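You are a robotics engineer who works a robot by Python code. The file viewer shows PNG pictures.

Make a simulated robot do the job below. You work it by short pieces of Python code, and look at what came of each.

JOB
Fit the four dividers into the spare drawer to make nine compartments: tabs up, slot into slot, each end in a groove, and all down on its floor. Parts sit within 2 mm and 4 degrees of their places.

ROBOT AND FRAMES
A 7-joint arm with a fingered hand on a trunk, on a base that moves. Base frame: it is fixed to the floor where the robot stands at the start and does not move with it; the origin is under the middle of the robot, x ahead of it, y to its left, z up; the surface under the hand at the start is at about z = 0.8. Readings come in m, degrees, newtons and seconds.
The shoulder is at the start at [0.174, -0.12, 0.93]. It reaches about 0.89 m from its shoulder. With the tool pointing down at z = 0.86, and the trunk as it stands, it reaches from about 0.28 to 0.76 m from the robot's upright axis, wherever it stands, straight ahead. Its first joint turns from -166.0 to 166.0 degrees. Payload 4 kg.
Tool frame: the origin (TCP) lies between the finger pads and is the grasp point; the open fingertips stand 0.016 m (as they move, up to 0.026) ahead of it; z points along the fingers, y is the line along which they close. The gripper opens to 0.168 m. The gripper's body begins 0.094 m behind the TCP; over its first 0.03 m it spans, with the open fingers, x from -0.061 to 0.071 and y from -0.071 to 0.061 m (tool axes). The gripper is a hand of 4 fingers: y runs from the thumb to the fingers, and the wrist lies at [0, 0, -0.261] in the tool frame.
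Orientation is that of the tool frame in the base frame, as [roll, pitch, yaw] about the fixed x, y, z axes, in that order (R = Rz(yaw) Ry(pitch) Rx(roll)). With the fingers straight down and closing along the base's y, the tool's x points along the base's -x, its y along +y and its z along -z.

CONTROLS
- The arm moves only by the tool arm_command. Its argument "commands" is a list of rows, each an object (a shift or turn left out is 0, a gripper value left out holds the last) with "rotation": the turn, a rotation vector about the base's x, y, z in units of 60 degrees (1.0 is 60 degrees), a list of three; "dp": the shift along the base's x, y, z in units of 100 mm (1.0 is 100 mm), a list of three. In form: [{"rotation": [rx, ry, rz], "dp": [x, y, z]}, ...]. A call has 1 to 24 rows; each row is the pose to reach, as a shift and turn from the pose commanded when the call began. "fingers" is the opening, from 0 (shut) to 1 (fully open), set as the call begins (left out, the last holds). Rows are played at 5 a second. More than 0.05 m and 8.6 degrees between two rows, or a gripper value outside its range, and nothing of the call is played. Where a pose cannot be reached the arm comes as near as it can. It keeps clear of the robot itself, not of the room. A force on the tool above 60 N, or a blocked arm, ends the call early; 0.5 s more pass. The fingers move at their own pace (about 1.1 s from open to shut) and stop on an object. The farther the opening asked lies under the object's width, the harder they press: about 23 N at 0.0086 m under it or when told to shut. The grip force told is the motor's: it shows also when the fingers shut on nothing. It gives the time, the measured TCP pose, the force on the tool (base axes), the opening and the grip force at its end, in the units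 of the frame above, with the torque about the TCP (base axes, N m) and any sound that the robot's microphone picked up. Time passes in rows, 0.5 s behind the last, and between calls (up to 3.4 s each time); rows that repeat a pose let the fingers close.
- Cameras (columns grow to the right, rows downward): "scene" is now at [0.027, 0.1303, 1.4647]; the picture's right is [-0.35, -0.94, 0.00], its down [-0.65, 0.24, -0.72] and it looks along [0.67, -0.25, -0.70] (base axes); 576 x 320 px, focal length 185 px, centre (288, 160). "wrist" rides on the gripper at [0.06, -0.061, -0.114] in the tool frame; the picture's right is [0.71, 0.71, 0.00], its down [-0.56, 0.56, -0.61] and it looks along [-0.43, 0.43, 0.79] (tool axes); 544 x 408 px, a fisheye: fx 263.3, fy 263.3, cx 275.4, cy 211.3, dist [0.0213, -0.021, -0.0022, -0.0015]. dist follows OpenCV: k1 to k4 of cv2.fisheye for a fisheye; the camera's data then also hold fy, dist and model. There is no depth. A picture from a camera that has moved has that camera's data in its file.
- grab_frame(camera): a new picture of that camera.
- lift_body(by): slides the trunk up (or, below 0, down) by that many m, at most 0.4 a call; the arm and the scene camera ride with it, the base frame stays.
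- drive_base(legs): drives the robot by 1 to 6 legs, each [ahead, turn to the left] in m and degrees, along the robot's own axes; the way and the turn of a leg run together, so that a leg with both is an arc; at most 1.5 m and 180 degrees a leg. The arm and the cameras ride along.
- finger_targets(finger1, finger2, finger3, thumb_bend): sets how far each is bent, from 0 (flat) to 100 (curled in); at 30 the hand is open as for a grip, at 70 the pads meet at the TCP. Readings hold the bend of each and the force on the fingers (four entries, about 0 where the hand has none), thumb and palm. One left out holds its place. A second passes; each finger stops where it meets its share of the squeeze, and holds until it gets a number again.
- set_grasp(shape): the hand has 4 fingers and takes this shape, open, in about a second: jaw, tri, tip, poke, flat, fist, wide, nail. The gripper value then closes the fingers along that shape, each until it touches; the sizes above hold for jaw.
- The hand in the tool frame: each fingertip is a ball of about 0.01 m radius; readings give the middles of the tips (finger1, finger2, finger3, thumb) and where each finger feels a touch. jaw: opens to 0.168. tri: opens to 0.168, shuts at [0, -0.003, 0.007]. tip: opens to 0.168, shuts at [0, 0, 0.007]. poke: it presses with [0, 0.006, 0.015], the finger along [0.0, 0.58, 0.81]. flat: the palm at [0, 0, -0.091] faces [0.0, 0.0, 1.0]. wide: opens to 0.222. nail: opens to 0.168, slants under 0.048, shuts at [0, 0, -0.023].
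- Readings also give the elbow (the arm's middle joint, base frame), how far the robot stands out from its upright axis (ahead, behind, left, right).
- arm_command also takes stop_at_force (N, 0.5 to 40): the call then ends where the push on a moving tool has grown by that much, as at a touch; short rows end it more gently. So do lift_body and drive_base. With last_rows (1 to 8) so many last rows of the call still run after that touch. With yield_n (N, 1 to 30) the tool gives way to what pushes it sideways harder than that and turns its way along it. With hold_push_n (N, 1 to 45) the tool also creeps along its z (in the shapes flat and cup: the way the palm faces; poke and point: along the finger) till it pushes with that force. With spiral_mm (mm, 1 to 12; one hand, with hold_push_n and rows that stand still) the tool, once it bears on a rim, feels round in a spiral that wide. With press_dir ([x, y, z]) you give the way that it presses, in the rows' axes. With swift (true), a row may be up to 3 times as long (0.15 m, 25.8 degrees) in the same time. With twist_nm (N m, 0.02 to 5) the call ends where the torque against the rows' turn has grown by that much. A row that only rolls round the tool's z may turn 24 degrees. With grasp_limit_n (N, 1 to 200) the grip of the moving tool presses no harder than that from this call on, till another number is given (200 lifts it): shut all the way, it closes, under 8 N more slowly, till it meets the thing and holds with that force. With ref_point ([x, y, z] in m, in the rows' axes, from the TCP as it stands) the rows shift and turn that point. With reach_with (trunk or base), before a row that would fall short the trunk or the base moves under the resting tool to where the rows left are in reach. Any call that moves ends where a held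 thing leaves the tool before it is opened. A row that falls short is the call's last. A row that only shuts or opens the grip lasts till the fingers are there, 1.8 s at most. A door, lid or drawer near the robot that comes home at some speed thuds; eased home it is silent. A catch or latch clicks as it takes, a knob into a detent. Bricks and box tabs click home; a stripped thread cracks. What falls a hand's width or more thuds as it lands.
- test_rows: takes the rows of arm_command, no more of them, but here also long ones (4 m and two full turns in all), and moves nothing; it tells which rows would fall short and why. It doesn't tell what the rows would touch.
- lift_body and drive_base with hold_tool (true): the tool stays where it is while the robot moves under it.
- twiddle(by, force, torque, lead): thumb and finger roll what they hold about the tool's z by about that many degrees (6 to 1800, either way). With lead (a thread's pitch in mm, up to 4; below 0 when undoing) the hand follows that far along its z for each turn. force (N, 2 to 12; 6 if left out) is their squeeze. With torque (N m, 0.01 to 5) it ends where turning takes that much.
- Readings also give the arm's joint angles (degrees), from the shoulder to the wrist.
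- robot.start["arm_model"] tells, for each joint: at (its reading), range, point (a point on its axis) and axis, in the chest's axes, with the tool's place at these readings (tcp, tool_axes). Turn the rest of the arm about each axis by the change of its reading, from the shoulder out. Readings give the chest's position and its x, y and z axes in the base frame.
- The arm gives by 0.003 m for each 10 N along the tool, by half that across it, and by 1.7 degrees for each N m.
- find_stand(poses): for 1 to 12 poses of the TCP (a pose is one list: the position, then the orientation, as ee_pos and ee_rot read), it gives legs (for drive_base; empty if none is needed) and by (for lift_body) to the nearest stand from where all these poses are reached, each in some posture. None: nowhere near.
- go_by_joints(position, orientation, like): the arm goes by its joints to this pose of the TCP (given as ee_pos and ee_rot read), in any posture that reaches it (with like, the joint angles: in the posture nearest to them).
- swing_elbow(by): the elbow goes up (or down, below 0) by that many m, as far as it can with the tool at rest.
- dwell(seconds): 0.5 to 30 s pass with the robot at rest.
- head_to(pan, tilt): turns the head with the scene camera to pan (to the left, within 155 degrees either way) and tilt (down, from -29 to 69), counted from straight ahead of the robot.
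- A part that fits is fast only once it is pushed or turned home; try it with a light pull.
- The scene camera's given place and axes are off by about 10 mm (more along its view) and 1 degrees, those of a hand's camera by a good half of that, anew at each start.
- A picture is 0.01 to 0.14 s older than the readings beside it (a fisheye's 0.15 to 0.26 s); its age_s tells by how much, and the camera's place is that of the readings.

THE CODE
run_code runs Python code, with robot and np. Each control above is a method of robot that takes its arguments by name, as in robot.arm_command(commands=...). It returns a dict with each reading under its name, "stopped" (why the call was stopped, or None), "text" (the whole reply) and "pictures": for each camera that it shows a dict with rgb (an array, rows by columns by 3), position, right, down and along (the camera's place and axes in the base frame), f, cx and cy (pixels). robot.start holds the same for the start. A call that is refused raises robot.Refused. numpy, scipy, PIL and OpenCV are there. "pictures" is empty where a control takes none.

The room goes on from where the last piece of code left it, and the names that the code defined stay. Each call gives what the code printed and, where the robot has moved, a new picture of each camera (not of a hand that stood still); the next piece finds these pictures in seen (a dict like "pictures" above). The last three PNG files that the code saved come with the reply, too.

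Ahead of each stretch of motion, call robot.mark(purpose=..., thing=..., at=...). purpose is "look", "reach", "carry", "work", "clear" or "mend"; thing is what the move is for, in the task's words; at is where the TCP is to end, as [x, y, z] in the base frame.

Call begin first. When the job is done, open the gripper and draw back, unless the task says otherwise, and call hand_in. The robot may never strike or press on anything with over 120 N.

Request:
begin()

```text
The code runs in /workdir/runs/start0.
time_s: 0.0
ee_pos: [0.4252, -0.0125, 1.0487]
ee_rot: [-179.9, 0.1, 179.9]
contact_force: [0.5, -0.1, 0.3]
moment: [0.01, 0.0, 0.03]
finger_gap: 0.1679
finger_force: 0.1
shape: jaw
bend: [30.0, 30.0, 30.0, 30.0]
finger forces: [0.1, 0.1, 0.0, 0.1, 0.0, 0.0]
fingertips: [[0.0925, 0.0001, 0.0067], [-0.0002, 0.0927, 0.0069], [-0.093, 0.0003, 0.0071], [0.0006, -0.0925, 0.007]]
joint angles: [46.5, -59.5, -7.8, 97.9, -40.4, 89.9, -36.6]
elbow: [0.1731, -0.1186, 1.2752]
trunk travel left (down, up): [-0.494, 0.096]
robot x, y, heading: [0.0005, -0.0019, 0.0]
stands out: [0.53, 0.255, 0.267, 0.267]
chest position: [0.0004, 0.0003, 1.01]
chest axes: [[1.0, 0.0, 0.0], [0.0, 1.0, 0.0], [0.0, 0.0, 1.0]]
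head pan, tilt: [-20.6, 44.0]
at 0 s; pictures: scene, wrist
```

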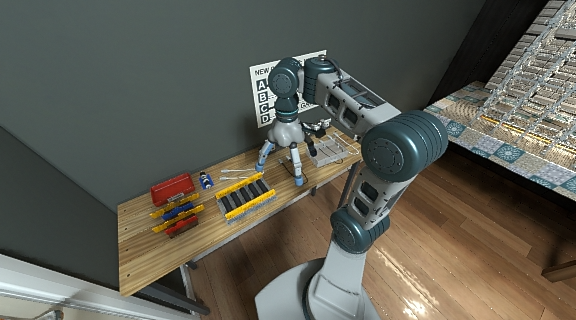

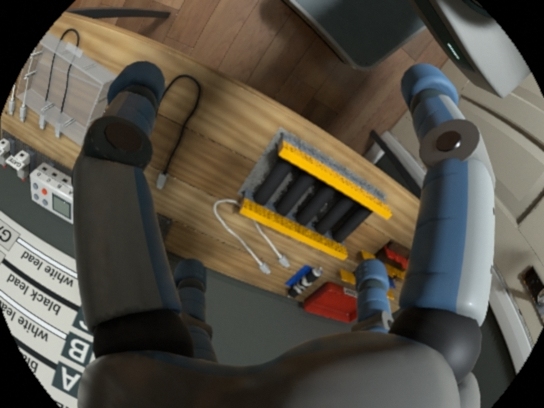

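```python
from PIL import Image
import numpy as np, cv2
print(robot.start.keys())
for k,v in robot.start['pictures'].items():
    print(k,{a:(b if a!='rgb' else b.shape) for a,b in v.items()})
print(robot.start['arm_model'])
s=robot.start['pictures']['scene']['rgb']; w=robot.start['pictures']['wrist']['rgb']
Image.fromarray(s).crop((100,100,380,300)).resize((1400,1000),Image.LANCZOS).save('s.png')
Image.fromarray(w).resize((1360,1020),Image.LANCZOS).save('w.png')
```

```text
dict_keys(['stopped', 'text', 'time_s', 'ee_pos', 'ee_rot', 'contact_force', 'moment', 'finger_gap', 'finger_force', 'shape', 'bend', 'finger forces', 'fingertips', 'joint angles', 'elbow', 'trunk travel left (down, up)', 'robot x, y, heading', 'stands out', 'chest position', 'chest axes', 'head pan, tilt', 'pictures', 'arm_model'])
scene {'position': array([0.027 , 0.1303, 1.4647]), 'right': array([-0.3515, -0.9362,  0.    ]), 'down': array([-0.6508,  0.2443, -0.7188]), 'along': array([ 0.673 , -0.2527, -0.6952]), 'f': 185.4, 'cx': 288.0, 'cy': 160.0, 'age_s': 0.046, 'rgb': (320, 576, 3)}
wrist {'position': array([ 0.3657, -0.073 ,  1.1648]), 'right': array([-7.076e-01,  7.067e-01, -6.000e-04]), 'down': array([0.5571, 0.5583, 0.6148]), 'along': array([ 0.4348,  0.4347, -0.7886]), 'f': 263.3, 'cx': 275.4, 'cy': 211.3, 'fy': 263.3, 'dist': array([ 0.0213, -0.021 , -0.0022, -0.0015]), 'model': 'fisheye', 'age_s': 0.223, 'rgb': (408, 544, 3)}
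{'at': [46.45, -59.46, -7.82, 97.9, -40.37, 89.93, -36.62], 'range': [[-164.0, 164.0], [-135.0, 135.0], [-84.0, 118.0], [2.0, 147.0], [-84.0, 84.0], [-115.0, 115.0], [-172.0, 172.0]], 'point': [[0.06, 0.0, -0.1597], [0.1744, -0.1203, -0.0797], [0.1744, -0.1203, 0.0001], [0.1743, -0.1203, 0.2648], [0.3804, -0.0727, 0.3004], [0.4251, -0.0126, 0.3004], [0.4251, -0.0125, 0.2304]], 'axis': [[0.0, 0.0, -1.0], [0.0, 0.0, -1.0], [-0.2251, 0.9743, 0.0], [-0.2251, 0.9743, 0.0], [-0.0014, -0.0003, -1.0], [-0.8026, 0.5965, 0.0009], [-0.0006, 0.0007, -1.0]], 'slides': [False, False, False, False, False, False, False], 'tcp': [0.4249, -0.0124, 0.0396], 'tool_axes': [[-1.0, 0.0001, 0.0006], [0.0001, 1.0, 0.0007], [-0.0006, 0.0007, -1.0]]}
at 0 s; pictures: s.png, w.png
```

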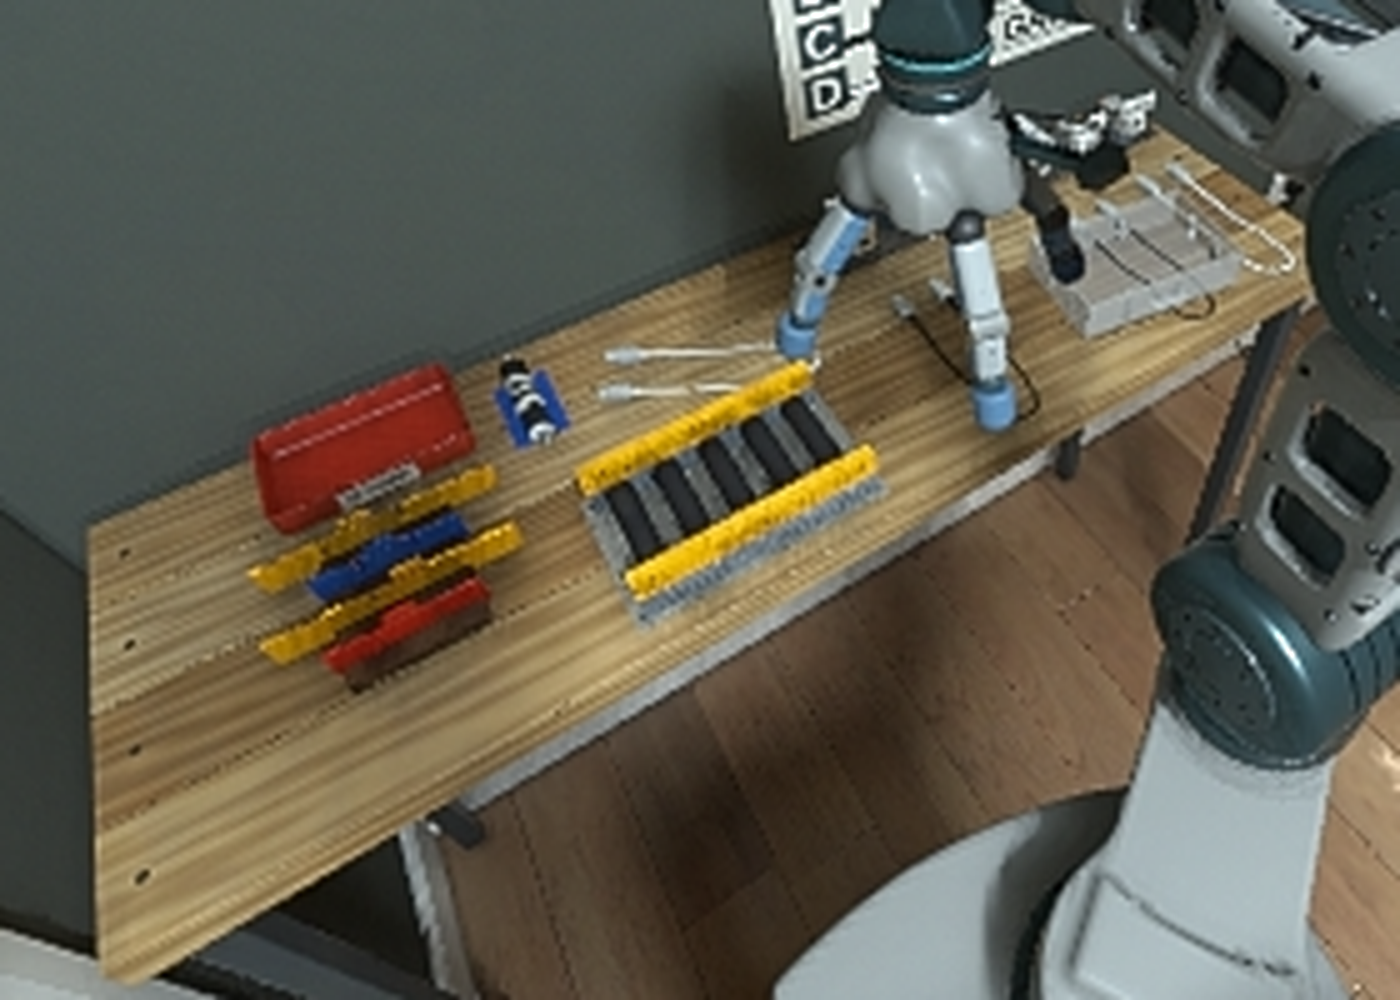

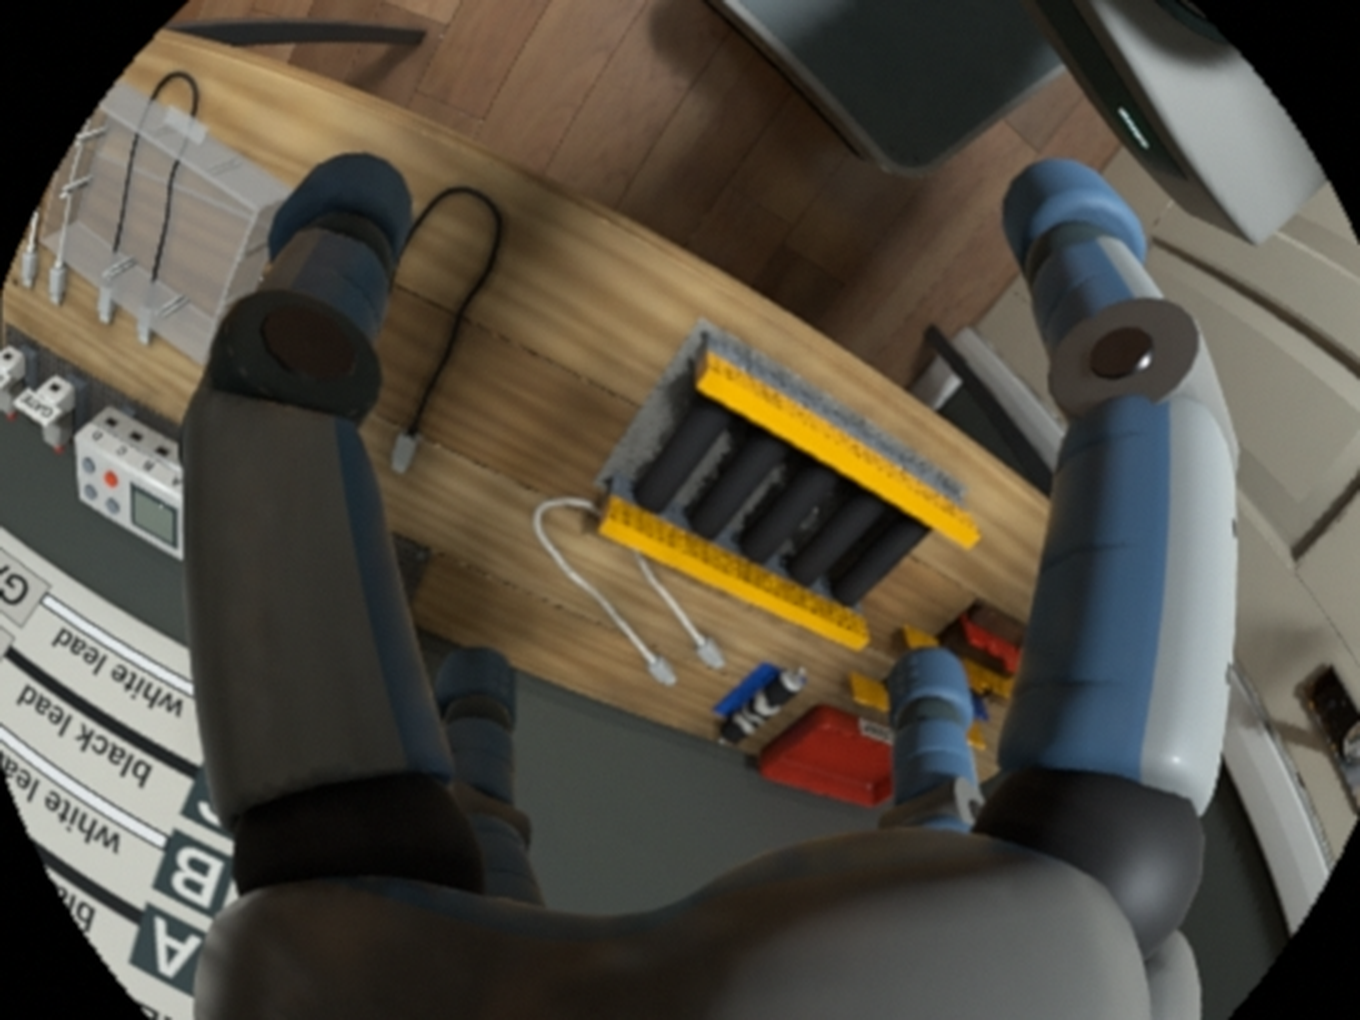

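```python
from scipy.spatial.transform import Rotation as Rot
def ray(cam,u,v):
    if cam.get('model')=='fisheye':
        K=np.array([[cam['f'],0,cam['cx']],[0,cam['fy'],cam['cy']],[0,0,1.]])
        x=(u-cam['cx'])/cam['f']; y=(v-cam['cy'])/cam['fy']
        td=np.hypot(x,y); k=cam['dist']; t=td
        for _ in range(20):
            t=t-(t*(1+k[0]*t**2+k[1]*t**4+k[2]*t**6+k[3]*t**8)-td)/(1+3*k[0]*t**2+5*k[1]*t**4+7*k[2]*t**6+9*k[3]*t**8)
        d=np.array([np.sin(t)*x/max(td,1e-9),np.sin(t)*y/max(td,1e-9),np.cos(t)])
    else:
        d=np.array([(u-cam['cx'])/cam['f'],(v-cam['cy'])/cam['f'],1.])
    d=d[0]*np.array(cam['right'])+d[1]*np.array(cam['down'])+d[2]*np.array(cam['along'])
    return d/np.linalg.norm(d)
def onz(cam,u,v,z):
    d=ray(cam,u,v); p=np.array(cam['position']); return p+d*(z-p[2])/d[2]
def proj(cam,P):
    P=np.atleast_2d(np.asarray(P,float))-np.array(cam['position'])
    x=P@np.array(cam['right']);y=P@np.array(cam['down']);z=P@np.array(cam['along'])
    if cam.get('model')=='fisheye':
        r=np.hypot(x,y); t=np.arctan2(r,z); k=cam['dist']
        td=t*(1+k[0]*t**2+k[1]*t**4+k[2]*t**6+k[3]*t**8)
        return np.stack([cam['cx']+cam['f']*td*x/np.maximum(r,1e-12),cam['cy']+cam['fy']*td*y/np.maximum(r,1e-12)],-1)
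    return np.stack([cam['cx']+cam['f']*x/z,cam['cy']+cam['f']*y/z],-1)
def ortho(cam,x0,x1,y0,y1,z,res=0.001):
    # top view: up = +x, right = -y
    xs=np.arange(x1,x0,-res); ys=np.arange(y1,y0,-res)
    X,Y=np.meshgrid(xs,ys,indexing='ij')
    uv=proj(cam,np.stack([X.ravel(),Y.ravel(),np.full(X.size,z)],-1)).reshape(X.shape+(2,)).astype(np.float32)
    return cv2.remap(cam['rgb'],uv[...,0],uv[...,1],cv2.INTER_CUBIC)
S0=robot.start['pictures']['scene']; W0=robot.start['pictures']['wrist']
a=ortho(S0,0.2,0.9,-0.8,0.8,0.8); b=ortho(W0,0.2,0.9,-0.8,0.8,0.8)
def grid(im,x1,y1,res,step=0.1):
    im=im.copy();H,W=im.shape[:2]
    for x in np.arange(np.floor(x1/step)*step,x1-H*res,-step):
        r=int(round((x1-x)/res)); cv2.line(im,(0,r),(12,r),(0,255,255),1); cv2.putText(im,'%.2f'%x,(14,r+4),0,0.4,(0,255,255),1)
        for y in np.arange(np.floor(y1/step)*step,y1-W*res,-step):
            c=int(round((y1-y)/res)); cv2.circle(im,(c,r),1,(0,255,255),-1)
    for y in np.arange(np.floor(y1/step)*step,y1-W*res,-step):
        c=int(round((y1-y)/res)); cv2.putText(im,'%.2f'%y,(c-15,12),0,0.4,(0,255,255),1)
    return im
Image.fromarray(np.vstack([grid(a,.9,.8,.001),grid(b,.9,.8,.001)])).save('o.png')
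Image.fromarray(s).crop((290,115,380,185)).resize((1260,980),Image.LANCZOS).save('s.png')
Image.fromarray(w).crop((0,10,160,200)).resize((960,1140),Image.LANCZOS).save('w.png')
```

```text
at 0 s; pictures: o.png, s.png, w.png
```

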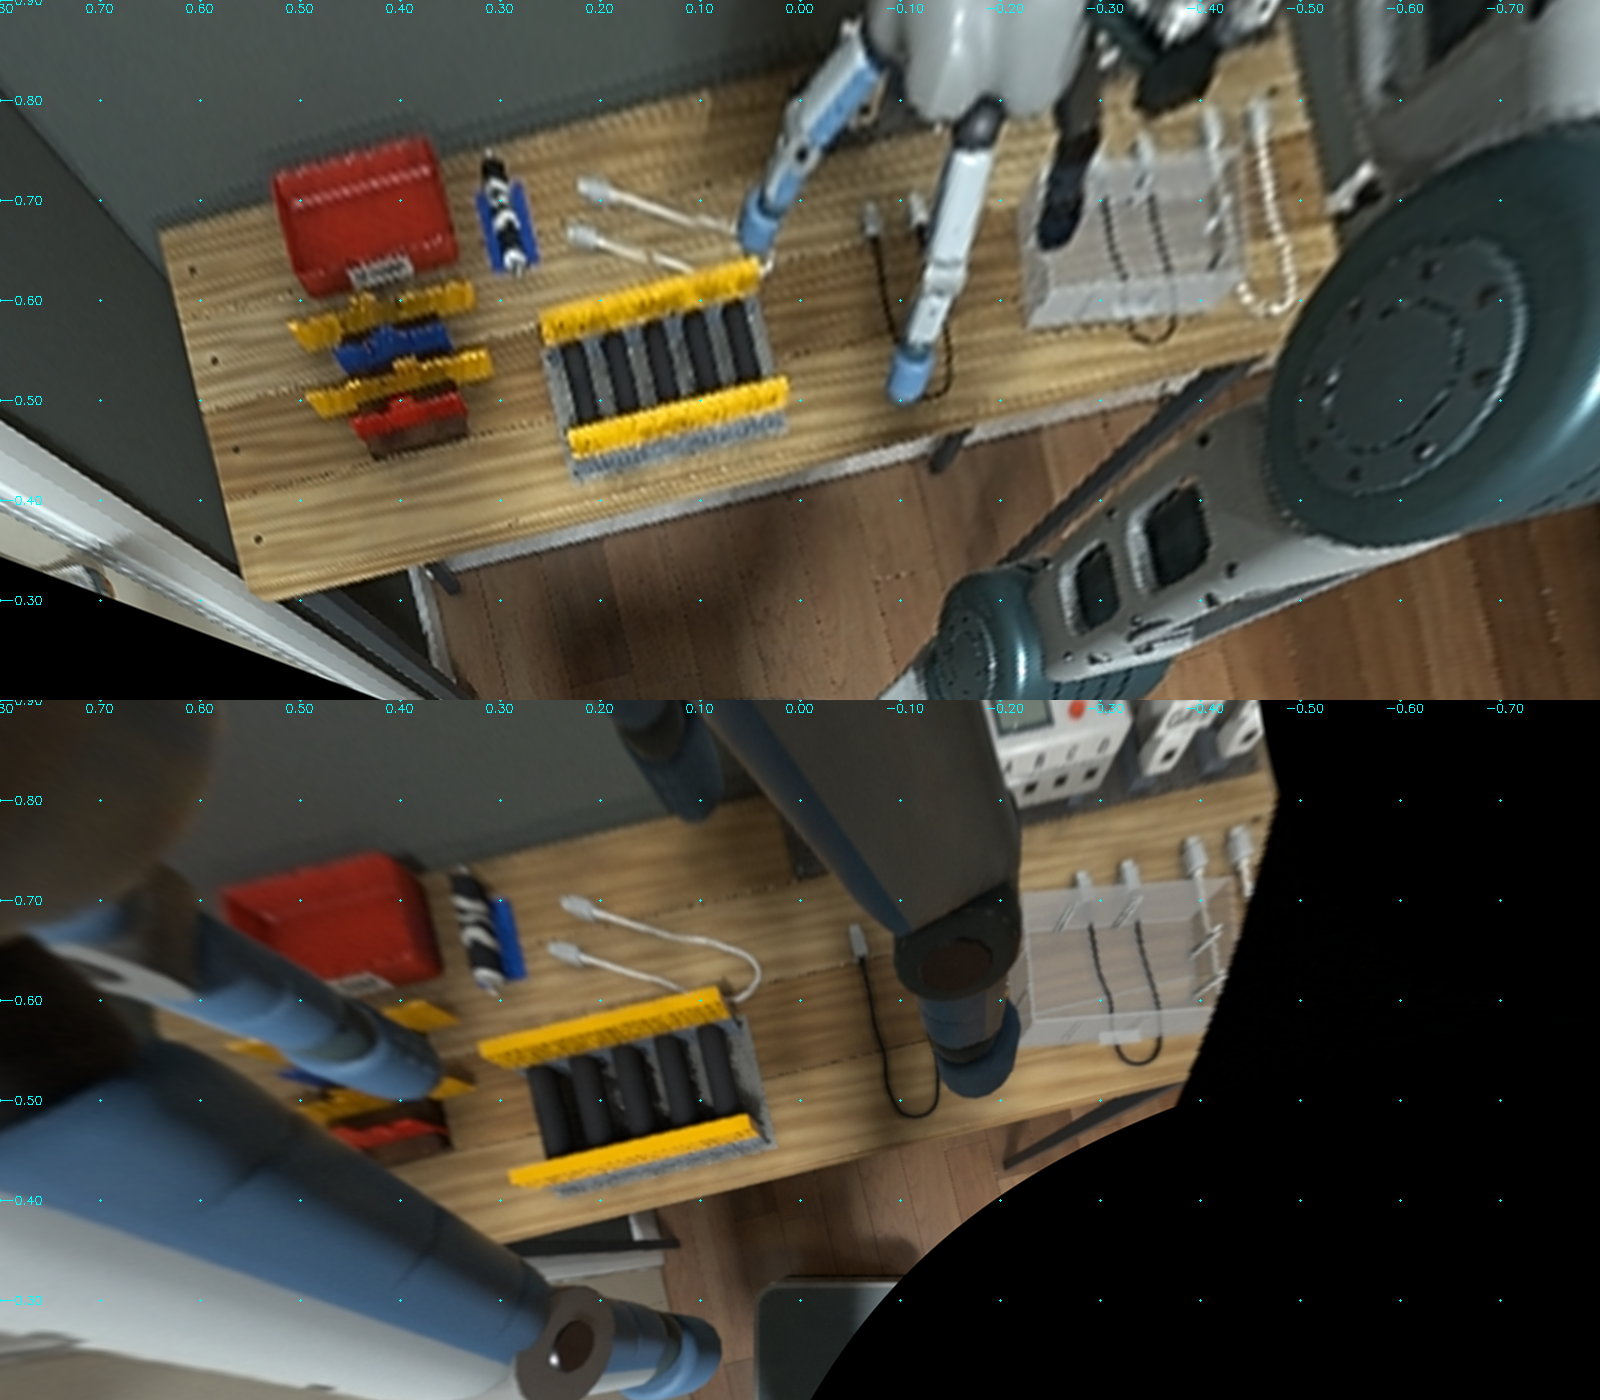

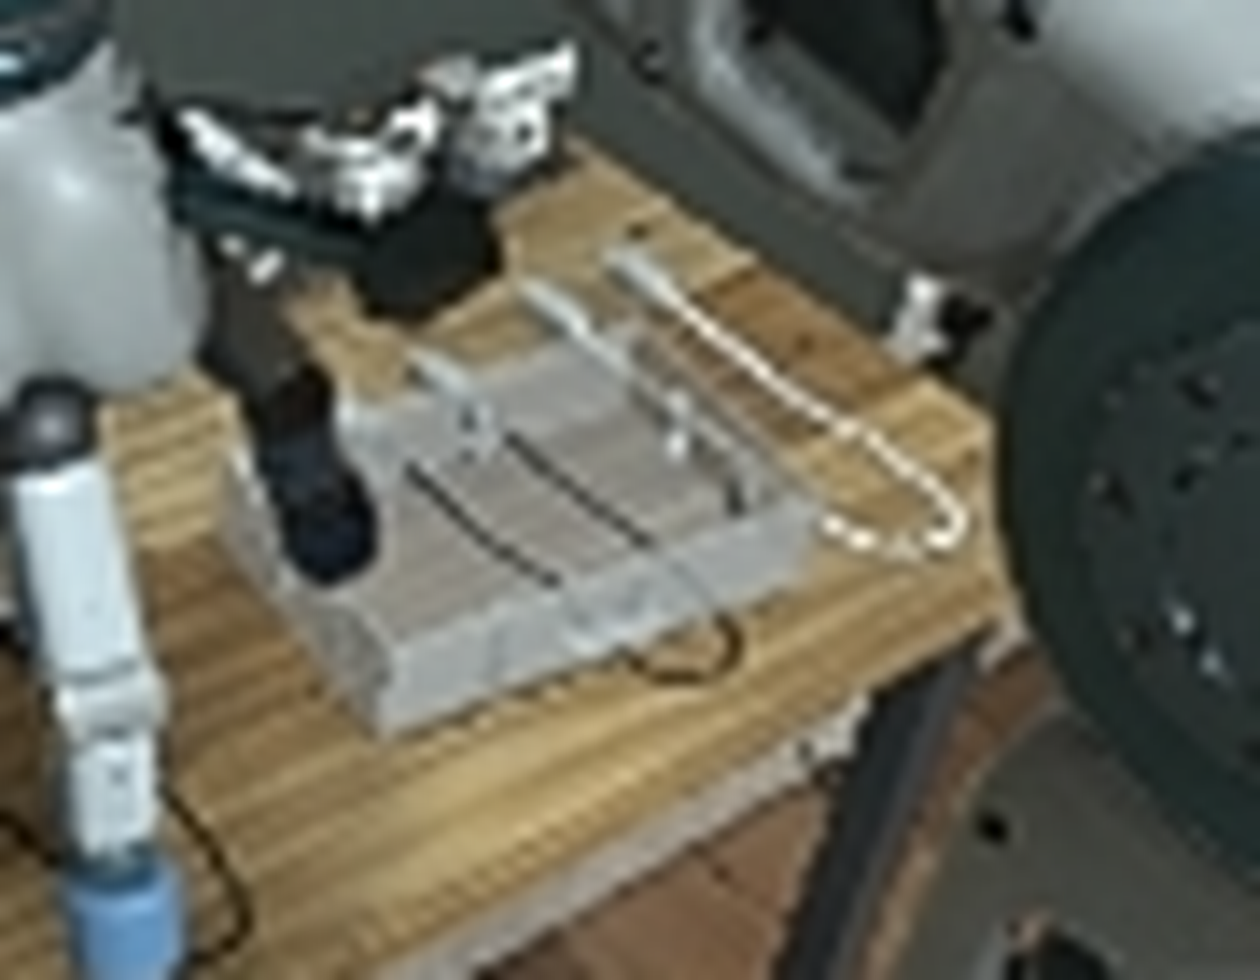

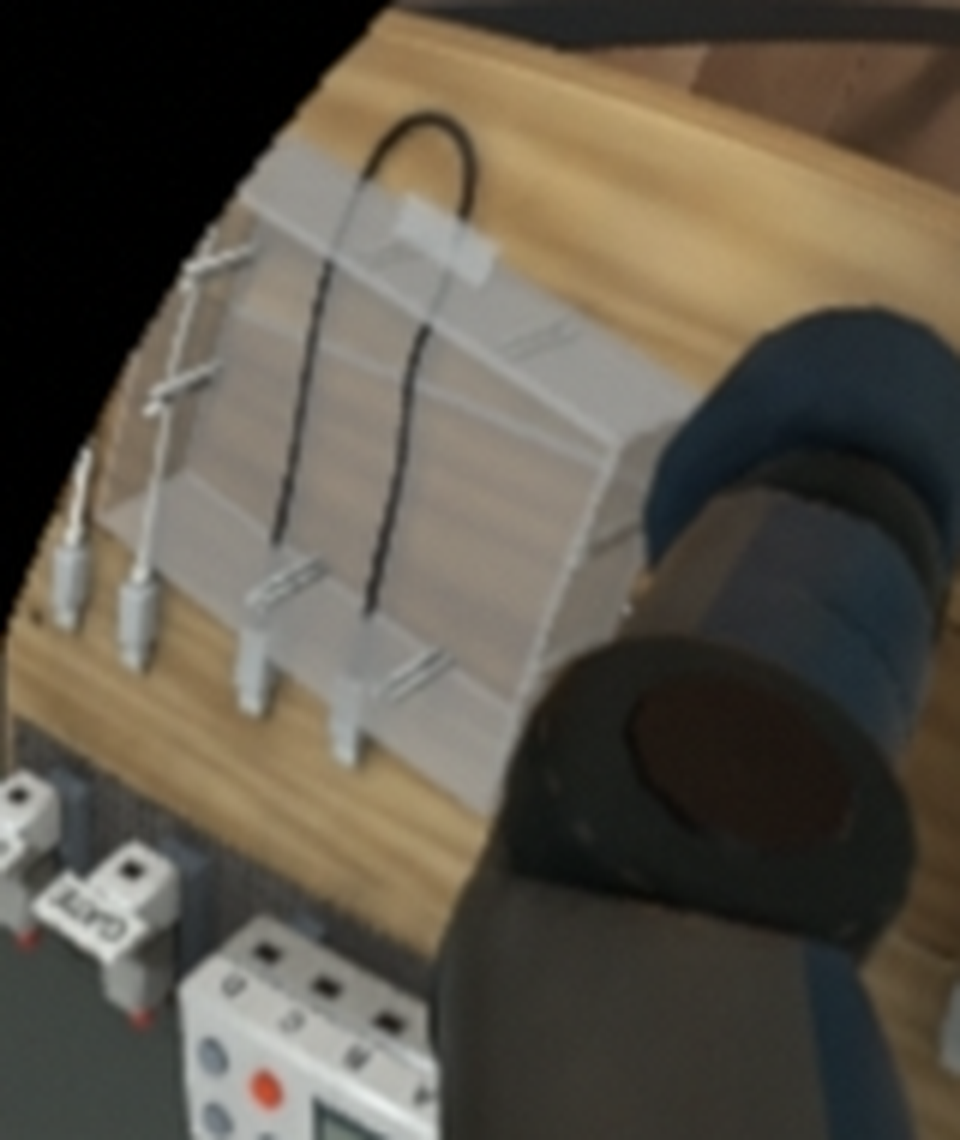

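```python
import pickle, os
def Rpsi(psi):
    a=np.radians(psi); return np.array([[-np.sin(a),np.cos(a),0],[np.cos(a),np.sin(a),0],[0,0,-1.]]).T
def Rof(r): return Rot.from_euler('xyz',r['ee_rot'],degrees=True).as_matrix()
def psiof(r):
    R=Rof(r); return np.degrees(np.arctan2(R[1,1],R[0,1]))
last=robot.start
cmd={'p':np.array(last['ee_pos'],float),'R':Rof(last)}
LOG=[]   # (name, reading)
def brief(r):
    R=Rof(r)
    print('t',r['time_s'],'stop',r['stopped'],'pos',r['ee_pos'],'psi %.2f'%psiof(r),'zax',np.round(R[:,2],4),'F',r['contact_force'],'M',r['moment'],'gap',r['finger_gap'],'ff',r['finger_force'],'q',r['joint angles'])
def mkrows(poses):
    rows=[]
    for p,R in poses:
        rows.append({'dp':list(map(float,(np.array(p)-cmd['p'])/0.1)),'rotation':list(map(float,np.degrees(Rot.from_matrix(R@cmd['R'].T).as_rotvec())/60))})
    return rows
def path(wps,vmax=0.04,wmax=7.5,blend=0.03,nmin=2,ease=True):
    # wps: list of (p,psi or R); smooth path from commanded pose through waypoints
    P=[cmd['p']]+[np.array(w[0],float) for w in wps]
    Rs=[cmd['R']]+[(Rpsi(w[1]) if np.isscalar(w[1]) else w[1]) for w in wps]
    rv=[np.zeros(3)]
    for R in Rs[1:]:
        v=Rot.from_matrix(R@Rs[0].T).as_rotvec(); rv.append(np.degrees(v))
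    X=np.hstack([np.array(P),np.array(rv)])
    d=np.maximum(np.linalg.norm(np.diff(X[:,:3],axis=0),axis=1)/vmax,np.linalg.norm(np.diff(X[:,3:],axis=0),axis=1)/wmax)+1e-6
    s=np.r_[0,np.cumsum(d)]; N=600; ss=np.linspace(0,s[-1],N)
    D=np.stack([np.interp(ss,s,X[:,i]) for i in range(6)],1)
    k=int(blend/vmax/s[-1]*N)
    if len(wps)>1 and k>1:
        k=min(k,N//3)
        Dp=np.vstack([2*D[0]-D[k:0:-1],D,2*D[-1]-D[-2:-k-2:-1]])
        ker=np.ones(2*k+1)/(2*k+1)
        D=np.stack([np.convolve(Dp[:,i],ker,'valid') for i in range(6)],1)
    L=s[-1]
    n=max(nmin,int(np.ceil(L+(2 if ease else 0))))
    v=np.ones(n)
    if ease:
        if n>=5: v[0]=v[-1]=0.35; v[1]=v[-2]=0.75
        elif n>=3: v[0]=v[-1]=0.55
    u=np.cumsum(v)/v.sum()
    out=[]
    for t in u:
        x=np.array([np.interp(t*L,ss,D[:,i]) for i in range(6)])
        out.append((x[:3],Rot.from_rotvec(np.radians(x[3:])).as_matrix()@Rs[0]))
    return out
def play(poses,name=None,**kw):
    global last
    r=robot.arm_command(commands=mkrows(poses),**kw)
    if r['stopped']:
        cmd['p']=np.array(r['ee_pos'],float); cmd['R']=Rof(r)
    else:
        cmd['p']=np.array(poses[-1][0]); cmd['R']=poses[-1][1]
    last=r; LOG.append((name,r)); brief(r); return r
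def test(poses):
    r=robot.test_rows(commands=mkrows(poses)); print(r['text']); return r
test([((0.45,0.33,0.99),Rpsi(13.6)),((0.52,0.40,0.85),Rpsi(13.6)),((0.59,0.41,0.85),Rpsi(13.6)),((0.59,0.41,0.97),Rpsi(13.6)),((0.6,0.0,0.97),Rpsi(10)),((0.65,-0.31,0.97),Rpsi(5)),((0.65,-0.31,0.85),Rpsi(5)),((0.63,-0.35,0.85),Rpsi(95))])
test([((0.6,0.0,0.97),Rpsi(10)),((0.63,-0.35,0.97),Rpsi(-40)),((0.63,-0.35,0.85),Rpsi(-85))])
Image.fromarray(s).crop((140,165,220,250)).resize((1120,1190),Image.BICUBIC).save('s.png')
```

```text
every row is in reach
fingertips at the last pose, as now bent (base frame): [[0.537, -0.358, 0.844], [0.621, -0.257, 0.844], [0.722, -0.342, 0.844], [0.638, -0.443, 0.844]]
every row is in reach
fingertips at the last pose, as now bent (base frame): [[0.722, -0.342, 0.844], [0.638, -0.443, 0.844], [0.537, -0.358, 0.844], [0.622, -0.257, 0.844]]
at 0 s; pictures: scene, wrist, s.png
```

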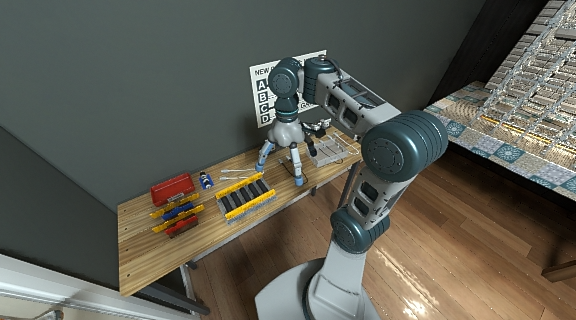

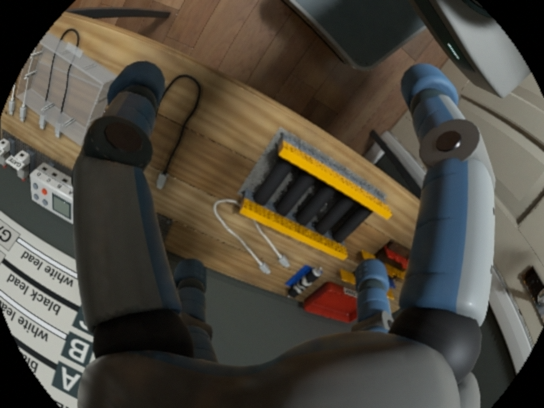

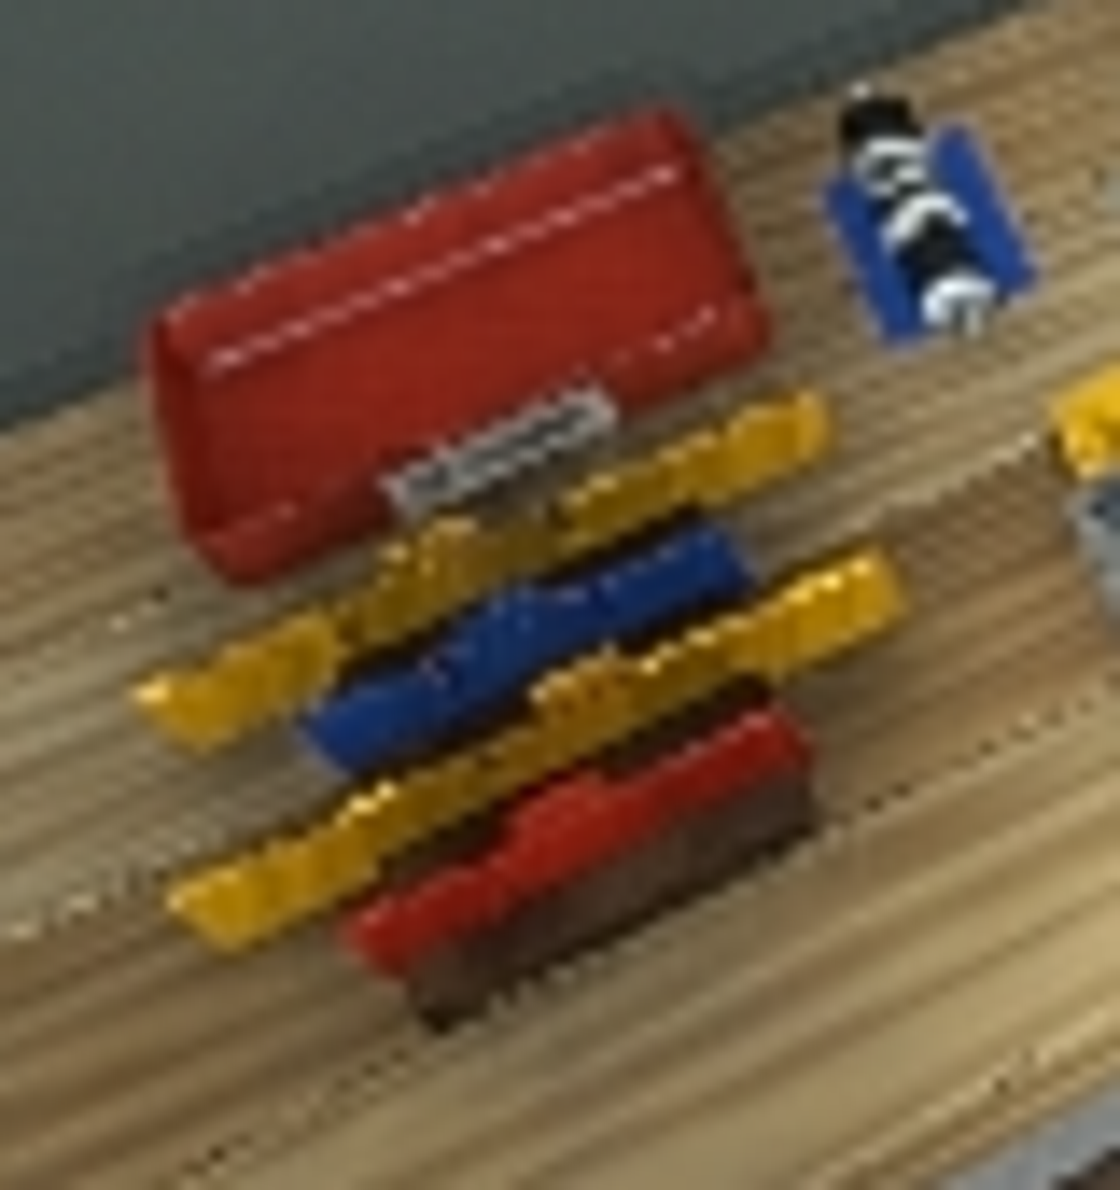

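```python
robot.mark(purpose='reach',thing='far long yellow divider',at=[0.57,0.42,0.85])
r=robot.set_grasp(shape='tip'); brief(r); print(r['fingertips'],r['bend'])
r=play(path([((0.49,0.37,0.96),13.6)]),'A1')
print(r['text'])
def save(name,cam,box=None,sc=2.5):
    im=Image.fromarray(cam['rgb'])
    if box: im=im.crop(box)
    im.resize((int(im.width*sc),int(im.height*sc)),Image.BICUBIC).save(name)
print(r['pictures'].keys())
```

```text
t 0.9 stop None pos [0.4253, -0.0125, 1.0487] psi 89.90 zax [ 0.0017 -0.0017 -1.    ] F [-0.1, 0.8, -0.6] M [0.0, 0.05, 0.0] gap 0.1679 ff 0.1 q [46.5, -59.5, -7.8, 97.9, -40.4, 89.9, -36.6]
[[0.1203, 0.0002, -0.0091], [-0.0002, 0.0927, 0.0069], [-0.12, 0.0001, -0.0096], [0.0006, -0.0925, 0.007]] [9.0, 30.0, 9.0, 30.0]
t 4.1 stop None pos [0.4886, 0.3688, 0.9596] psi 13.70 zax [ 9.0e-04  3.8e-03 -1.0e+00] F [-0.1, -0.9, 0.0] M [0.02, -0.02, 0.02] gap 0.1679 ff 0.1 q [-18.9, -30.2, 21.2, 80.0, -0.4, 78.6, 35.9]
time_s: 4.1
ee_pos: [0.4886, 0.3688, 0.9596]
ee_rot: [179.9, -0.2, 103.7]
contact_force: [-0.1, -0.9, 0.0]
moment: [0.02, -0.02, 0.02]
finger_gap: 0.1679
finger_force: 0.1
shape: tip
bend: [5.0, 30.0, 5.0, 30.0]
finger forces: [0.0, 0.0, 0.0, 0.1, 0.0, 0.1]
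fingertips: [[0.1238, 0.0004, -0.0117], [-0.0002, 0.0927, 0.0069], [-0.1236, 0.0, -0.0124], [0.0006, -0.0925, 0.007]]
joint angles: [-18.9, -30.2, 21.2, 80.0, -0.4, 78.6, 35.9]
elbow: [0.301, 0.1505, 1.2439]
joints allow a turn about the tool's z of: [140.0, -280.0]
trunk travel left (down, up): [-0.494, 0.096]
robot x, y, heading: [0.0005, -0.0019, 0.0]
stands out: [0.593, 0.255, 0.505, 0.267]
chest position: [0.0015, 0.0007, 1.0088]
chest axes: [[1.0, 0.0, 0.0], [0.0, 1.0, -0.0001], [0.0, 0.0001, 1.0]]
head pan, tilt: [-20.6, 44.0]
dict_keys([])
at 4 s; pictures: scene, wrist
```

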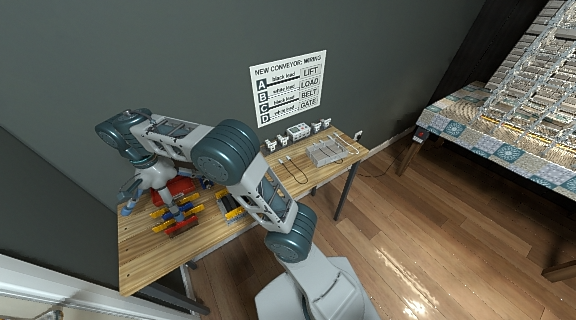

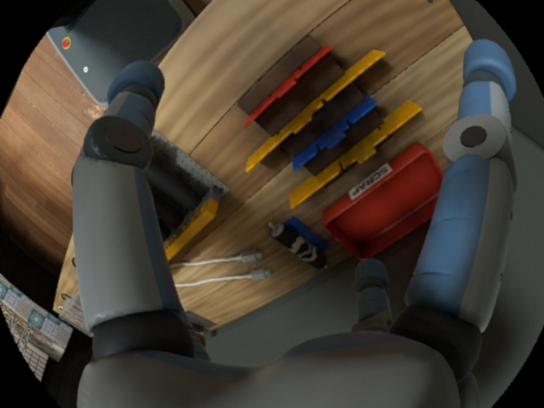

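```python
VIEWS={'S0':S0,'W0':W0}; POSE={'W0':robot.start}
def keep(name):
    VIEWS['W'+name]=seen['wrist']; VIEWS['S'+name]=seen['scene']; POSE['W'+name]=last
    pickle.dump((VIEWS,{k:{a:b for a,b in v.items() if a!='pictures'} for k,v in POSE.items()}),open('views.pkl','wb'))
keep('1')
def zoom(name,cam,box,sc,pts=None,lines=None,gridstep=10,gamma=1.0):
    x0,y0,x1,y1=box
    im=cam['rgb'].astype(np.float32)/255
    im=(np.clip(im,0,1)**gamma*255)
    M=np.array([[1/sc,0,x0-0.5+0.5/sc],[0,1/sc,y0-0.5+0.5/sc]])
    out=cv2.warpAffine(im,M,(int((x1-x0)*sc),int((y1-y0)*sc)),flags=cv2.INTER_CUBIC|cv2.WARP_INVERSE_MAP)
    out=np.ascontiguousarray(np.clip(out,0,255).astype(np.uint8))
    f=lambda u,v:(int(round(((u-x0+0.5)*sc-0.5)*16)),int(round(((v-y0+0.5)*sc-0.5)*16)))
    if gridstep:
        for u in range((x0//gridstep+1)*gridstep,x1,gridstep):
            c=f(u,y0)[0]//16; cv2.line(out,(c,0),(c,8),(0,255,255),1); cv2.putText(out,str(u),(c-12,20),0,0.4,(0,255,255),1)
            for v in range((y0//gridstep+1)*gridstep,y1,gridstep):
                cv2.circle(out,f(u,v),16,(0,255,255),-1,cv2.LINE_AA,4)
        for v in range((y0//gridstep+1)*gridstep,y1,gridstep):
            c=f(x0,v)[1]//16; cv2.putText(out,str(v),(2,c+4),0,0.4,(0,255,255),1)
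    if lines is not None:
        for L in lines:
            for a,b in zip(L[:-1],L[1:]): cv2.line(out,f(*a),f(*b),(0,255,0),1,cv2.LINE_AA,4)
    if pts is not None:
        for p in pts: cv2.circle(out,f(*p),40,(255,0,255),1,cv2.LINE_AA,4)
    if name: Image.fromarray(out).save(name)
    return out
zoom('w.png',VIEWS['W1'],(230,25,440,220),7,gamma=0.8)
zoom('s.png',VIEWS['S1'],(295,125,370,180),18);
print({k:v for k,v in VIEWS['W1'].items() if k!='rgb'})
```

```text
{'position': array([0.4163, 0.4142, 1.0742]), 'right': array([0.5206, 0.8538, 0.0041]), 'down': array([ 0.672 , -0.4127,  0.6149]), 'along': array([ 0.5266, -0.3174, -0.7886]), 'f': 263.3, 'cx': 275.4, 'cy': 211.3, 'fy': 263.3, 'dist': array([ 0.0213, -0.021 , -0.0022, -0.0015]), 'model': 'fisheye', 'age_s': 0.205}
at 4 s; pictures: w.png, s.png
```

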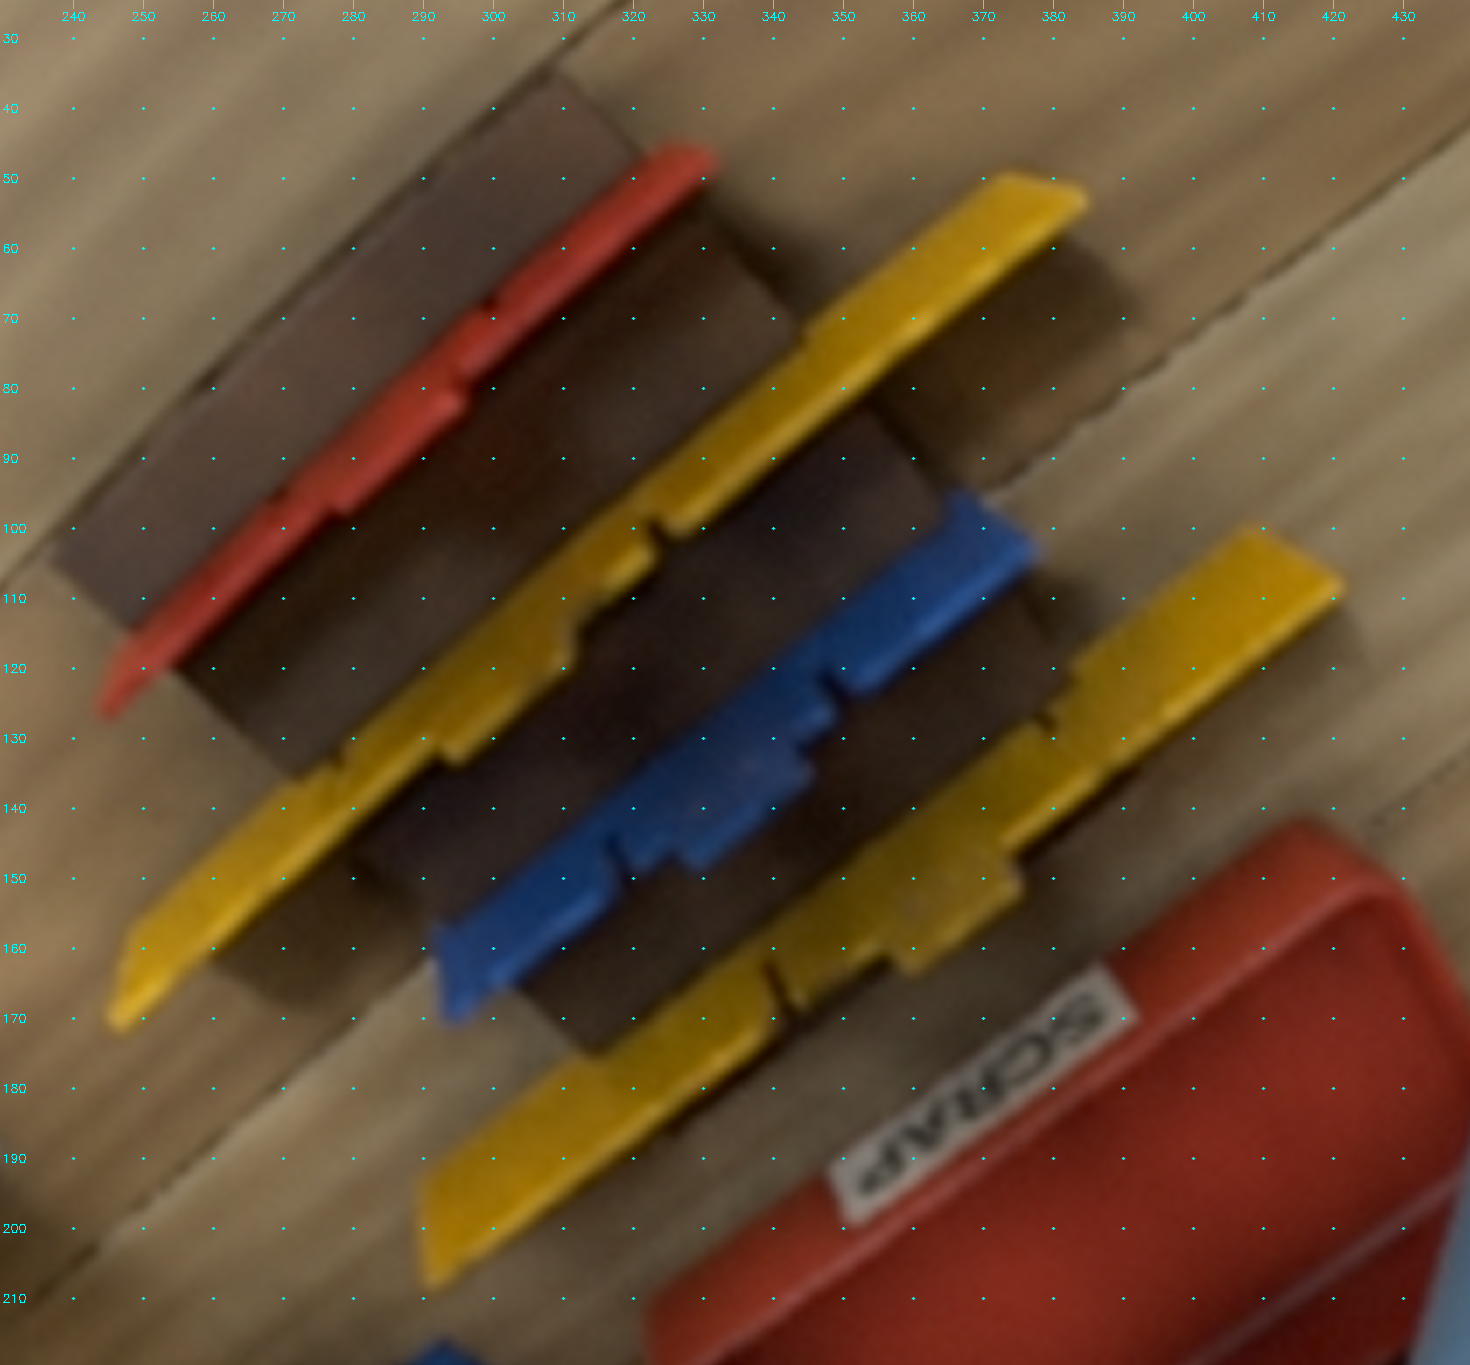

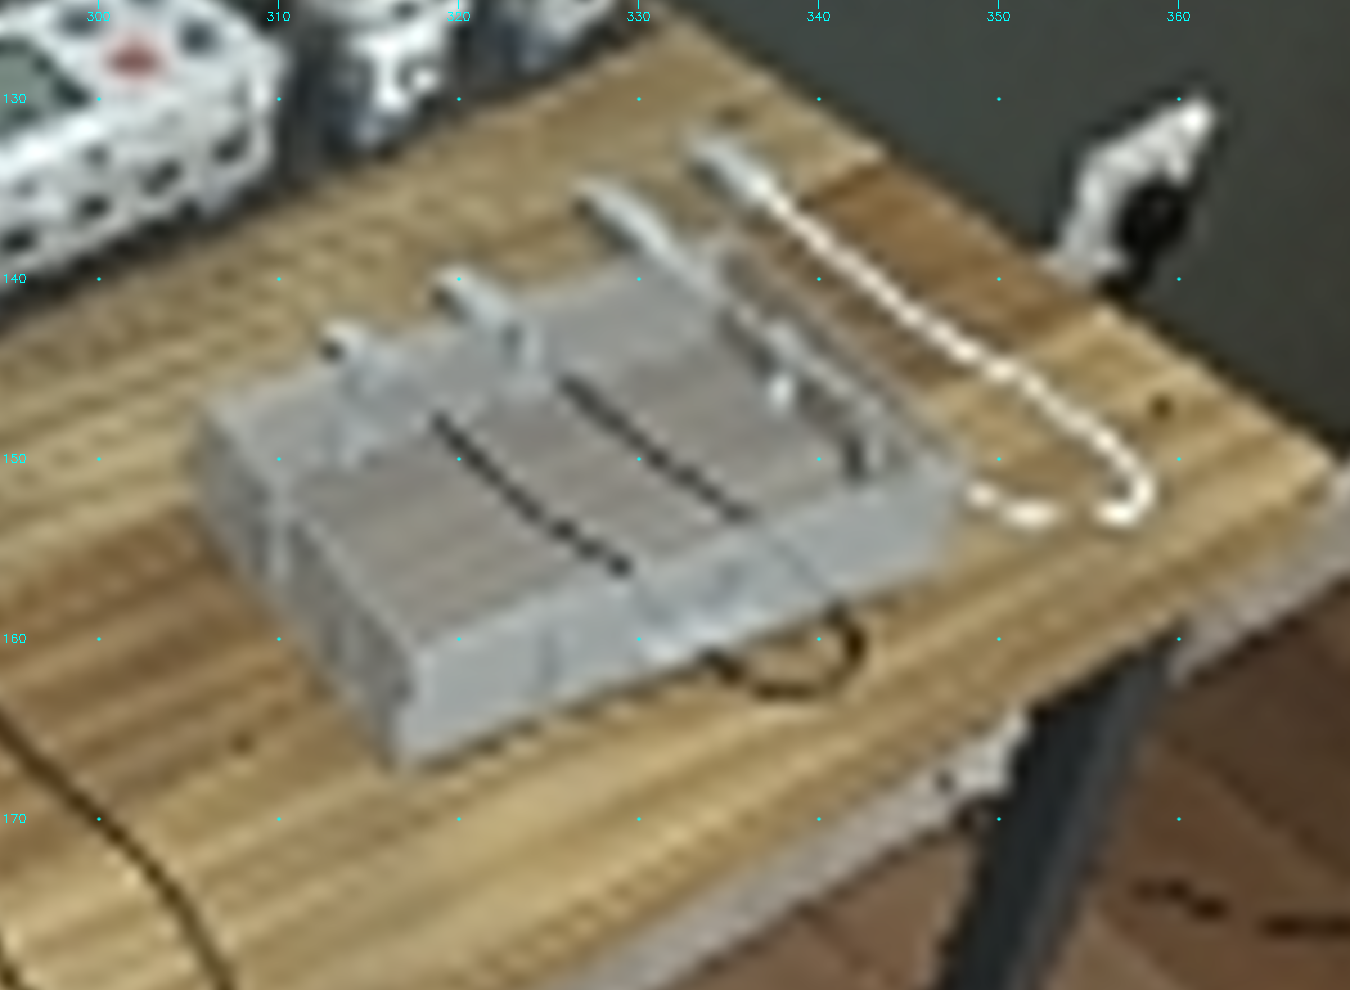

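```python
def Z(x,y,box=(230,25),sc=7): return (box[0]+(x+0.5)/sc-0.5, box[1]+(y+0.5)/sc-0.5)
W1=VIEWS['W1']
top={'red':[(718,160),(103,722)],'y1':[(1090,202),(118,1034)],'blue':[(1042,550),(453,1026)],'y2':[(1347,585),(432,1290)]}
bot={'y1':[(1005,172),(130,932)],'y2':[(1250,525),(420,1185)]}
for z in (0.83,0.835,0.84):
    print(z)
    for k,v in top.items():
        a,b=[onz(W1,*Z(*p),z) for p in v]; print(k,a.round(4),b.round(4),'len %.4f'%np.linalg.norm(a-b),'ang %.1f'%np.degrees(np.arctan2(b[0]-a[0],a[1]-b[1])))
for k,v in bot.items():
    a,b=[onz(W1,*Z(*p),0.803) for p in v]; print('bot',k,a.round(4),b.round(4),'len %.4f'%np.linalg.norm(a-b))
for nm,pp in {'blue slots':[(842,700),(622,878)],'blue tab':[(815,775),(697,873)],'y1 up':[(665,545)],'y2 up':[(792,1015)]}.items():
    print(nm,[onz(W1,*Z(*p),0.835 if 'tab' not in nm else 0.85).round(4) for p in pp])
```

```text
0.83
red [0.4498 0.4532 0.83  ] [0.4757 0.3437 0.83  ] len 0.1125 ang 13.3
y1 [0.4757 0.4968 0.83  ] [0.5183 0.3171 0.83  ] len 0.1847 ang 13.3
blue [0.5182 0.4702 0.83  ] [0.5438 0.3611 0.83  ] len 0.1121 ang 13.2
y2 [0.5436 0.5135 0.83  ] [0.586  0.3336 0.83  ] len 0.1848 ang 13.3
0.835
red [0.4491 0.4524 0.835 ] [0.4745 0.3452 0.835 ] len 0.1102 ang 13.3
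y1 [0.4745 0.4951 0.835 ] [0.5162 0.319  0.835 ] len 0.1809 ang 13.3
blue [0.5161 0.469  0.835 ] [0.5412 0.3622 0.835 ] len 0.1098 ang 13.2
y2 [0.541  0.5115 0.835 ] [0.5825 0.3353 0.835 ] len 0.1810 ang 13.3
0.84
red [0.4485 0.4516 0.84  ] [0.4733 0.3466 0.84  ] len 0.1079 ang 13.3
y1 [0.4733 0.4934 0.84  ] [0.5141 0.321  0.84  ] len 0.1771 ang 13.3
blue [0.514  0.4679 0.84  ] [0.5385 0.3632 0.84  ] len 0.1075 ang 13.2
y2 [0.5384 0.5094 0.84  ] [0.579  0.3369 0.84  ] len 0.1772 ang 13.3
bot y1 [0.473  0.4955 0.803 ] [0.5148 0.3189 0.803 ] len 0.1814
bot y2 [0.5406 0.511  0.803 ] [0.5831 0.3344 0.803 ] len 0.1816
blue slots [array([0.5231, 0.4343, 0.835 ]), array([0.5323, 0.3948, 0.835 ])]
blue tab [array([0.5243, 0.4254, 0.85  ]), array([0.5294, 0.4053, 0.85  ])]
y1 up [array([0.4915, 0.4223, 0.835 ])]
y2 up [array([0.5656, 0.4074, 0.835 ])]
at 4 s; pictures: none, as the robot has not moved
```

```python
robot.mark(purpose='reach',thing='blue divider',at=[0.528,0.4155,0.85])
r=play(path([((0.528,0.4155,0.895),13.3)],vmax=0.03),'A2',fingers=0.4)
print(r['fingertips'])
```

```text
t 5.5 stop None pos [0.5277, 0.4149, 0.8976] psi 13.70 zax [ 0.0013  0.0021 -1.    ] F [-0.1, 0.0, -0.9] M [0.02, 0.03, 0.01] gap 0.0784 ff 0.0 q [-22.8, -25.2, 36.5, 68.9, -0.4, 74.4, 34.7]
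[[0.1238, 0.0004, -0.0117], [0.0, 0.0507, 0.0071], [-0.1236, 0.0, -0.0124], [0.0005, -0.0465, 0.0067]]
at 6 s; pictures: scene, wrist
```

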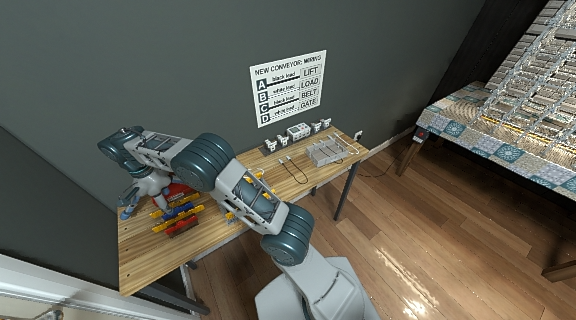

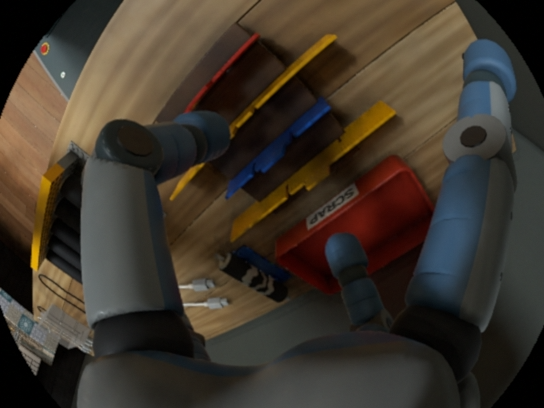

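```python
keep('2')
zoom('w.png',VIEWS['W2'],(170,10,470,260),5,gamma=0.75);
```

```text
at 6 s; pictures: w.png
```

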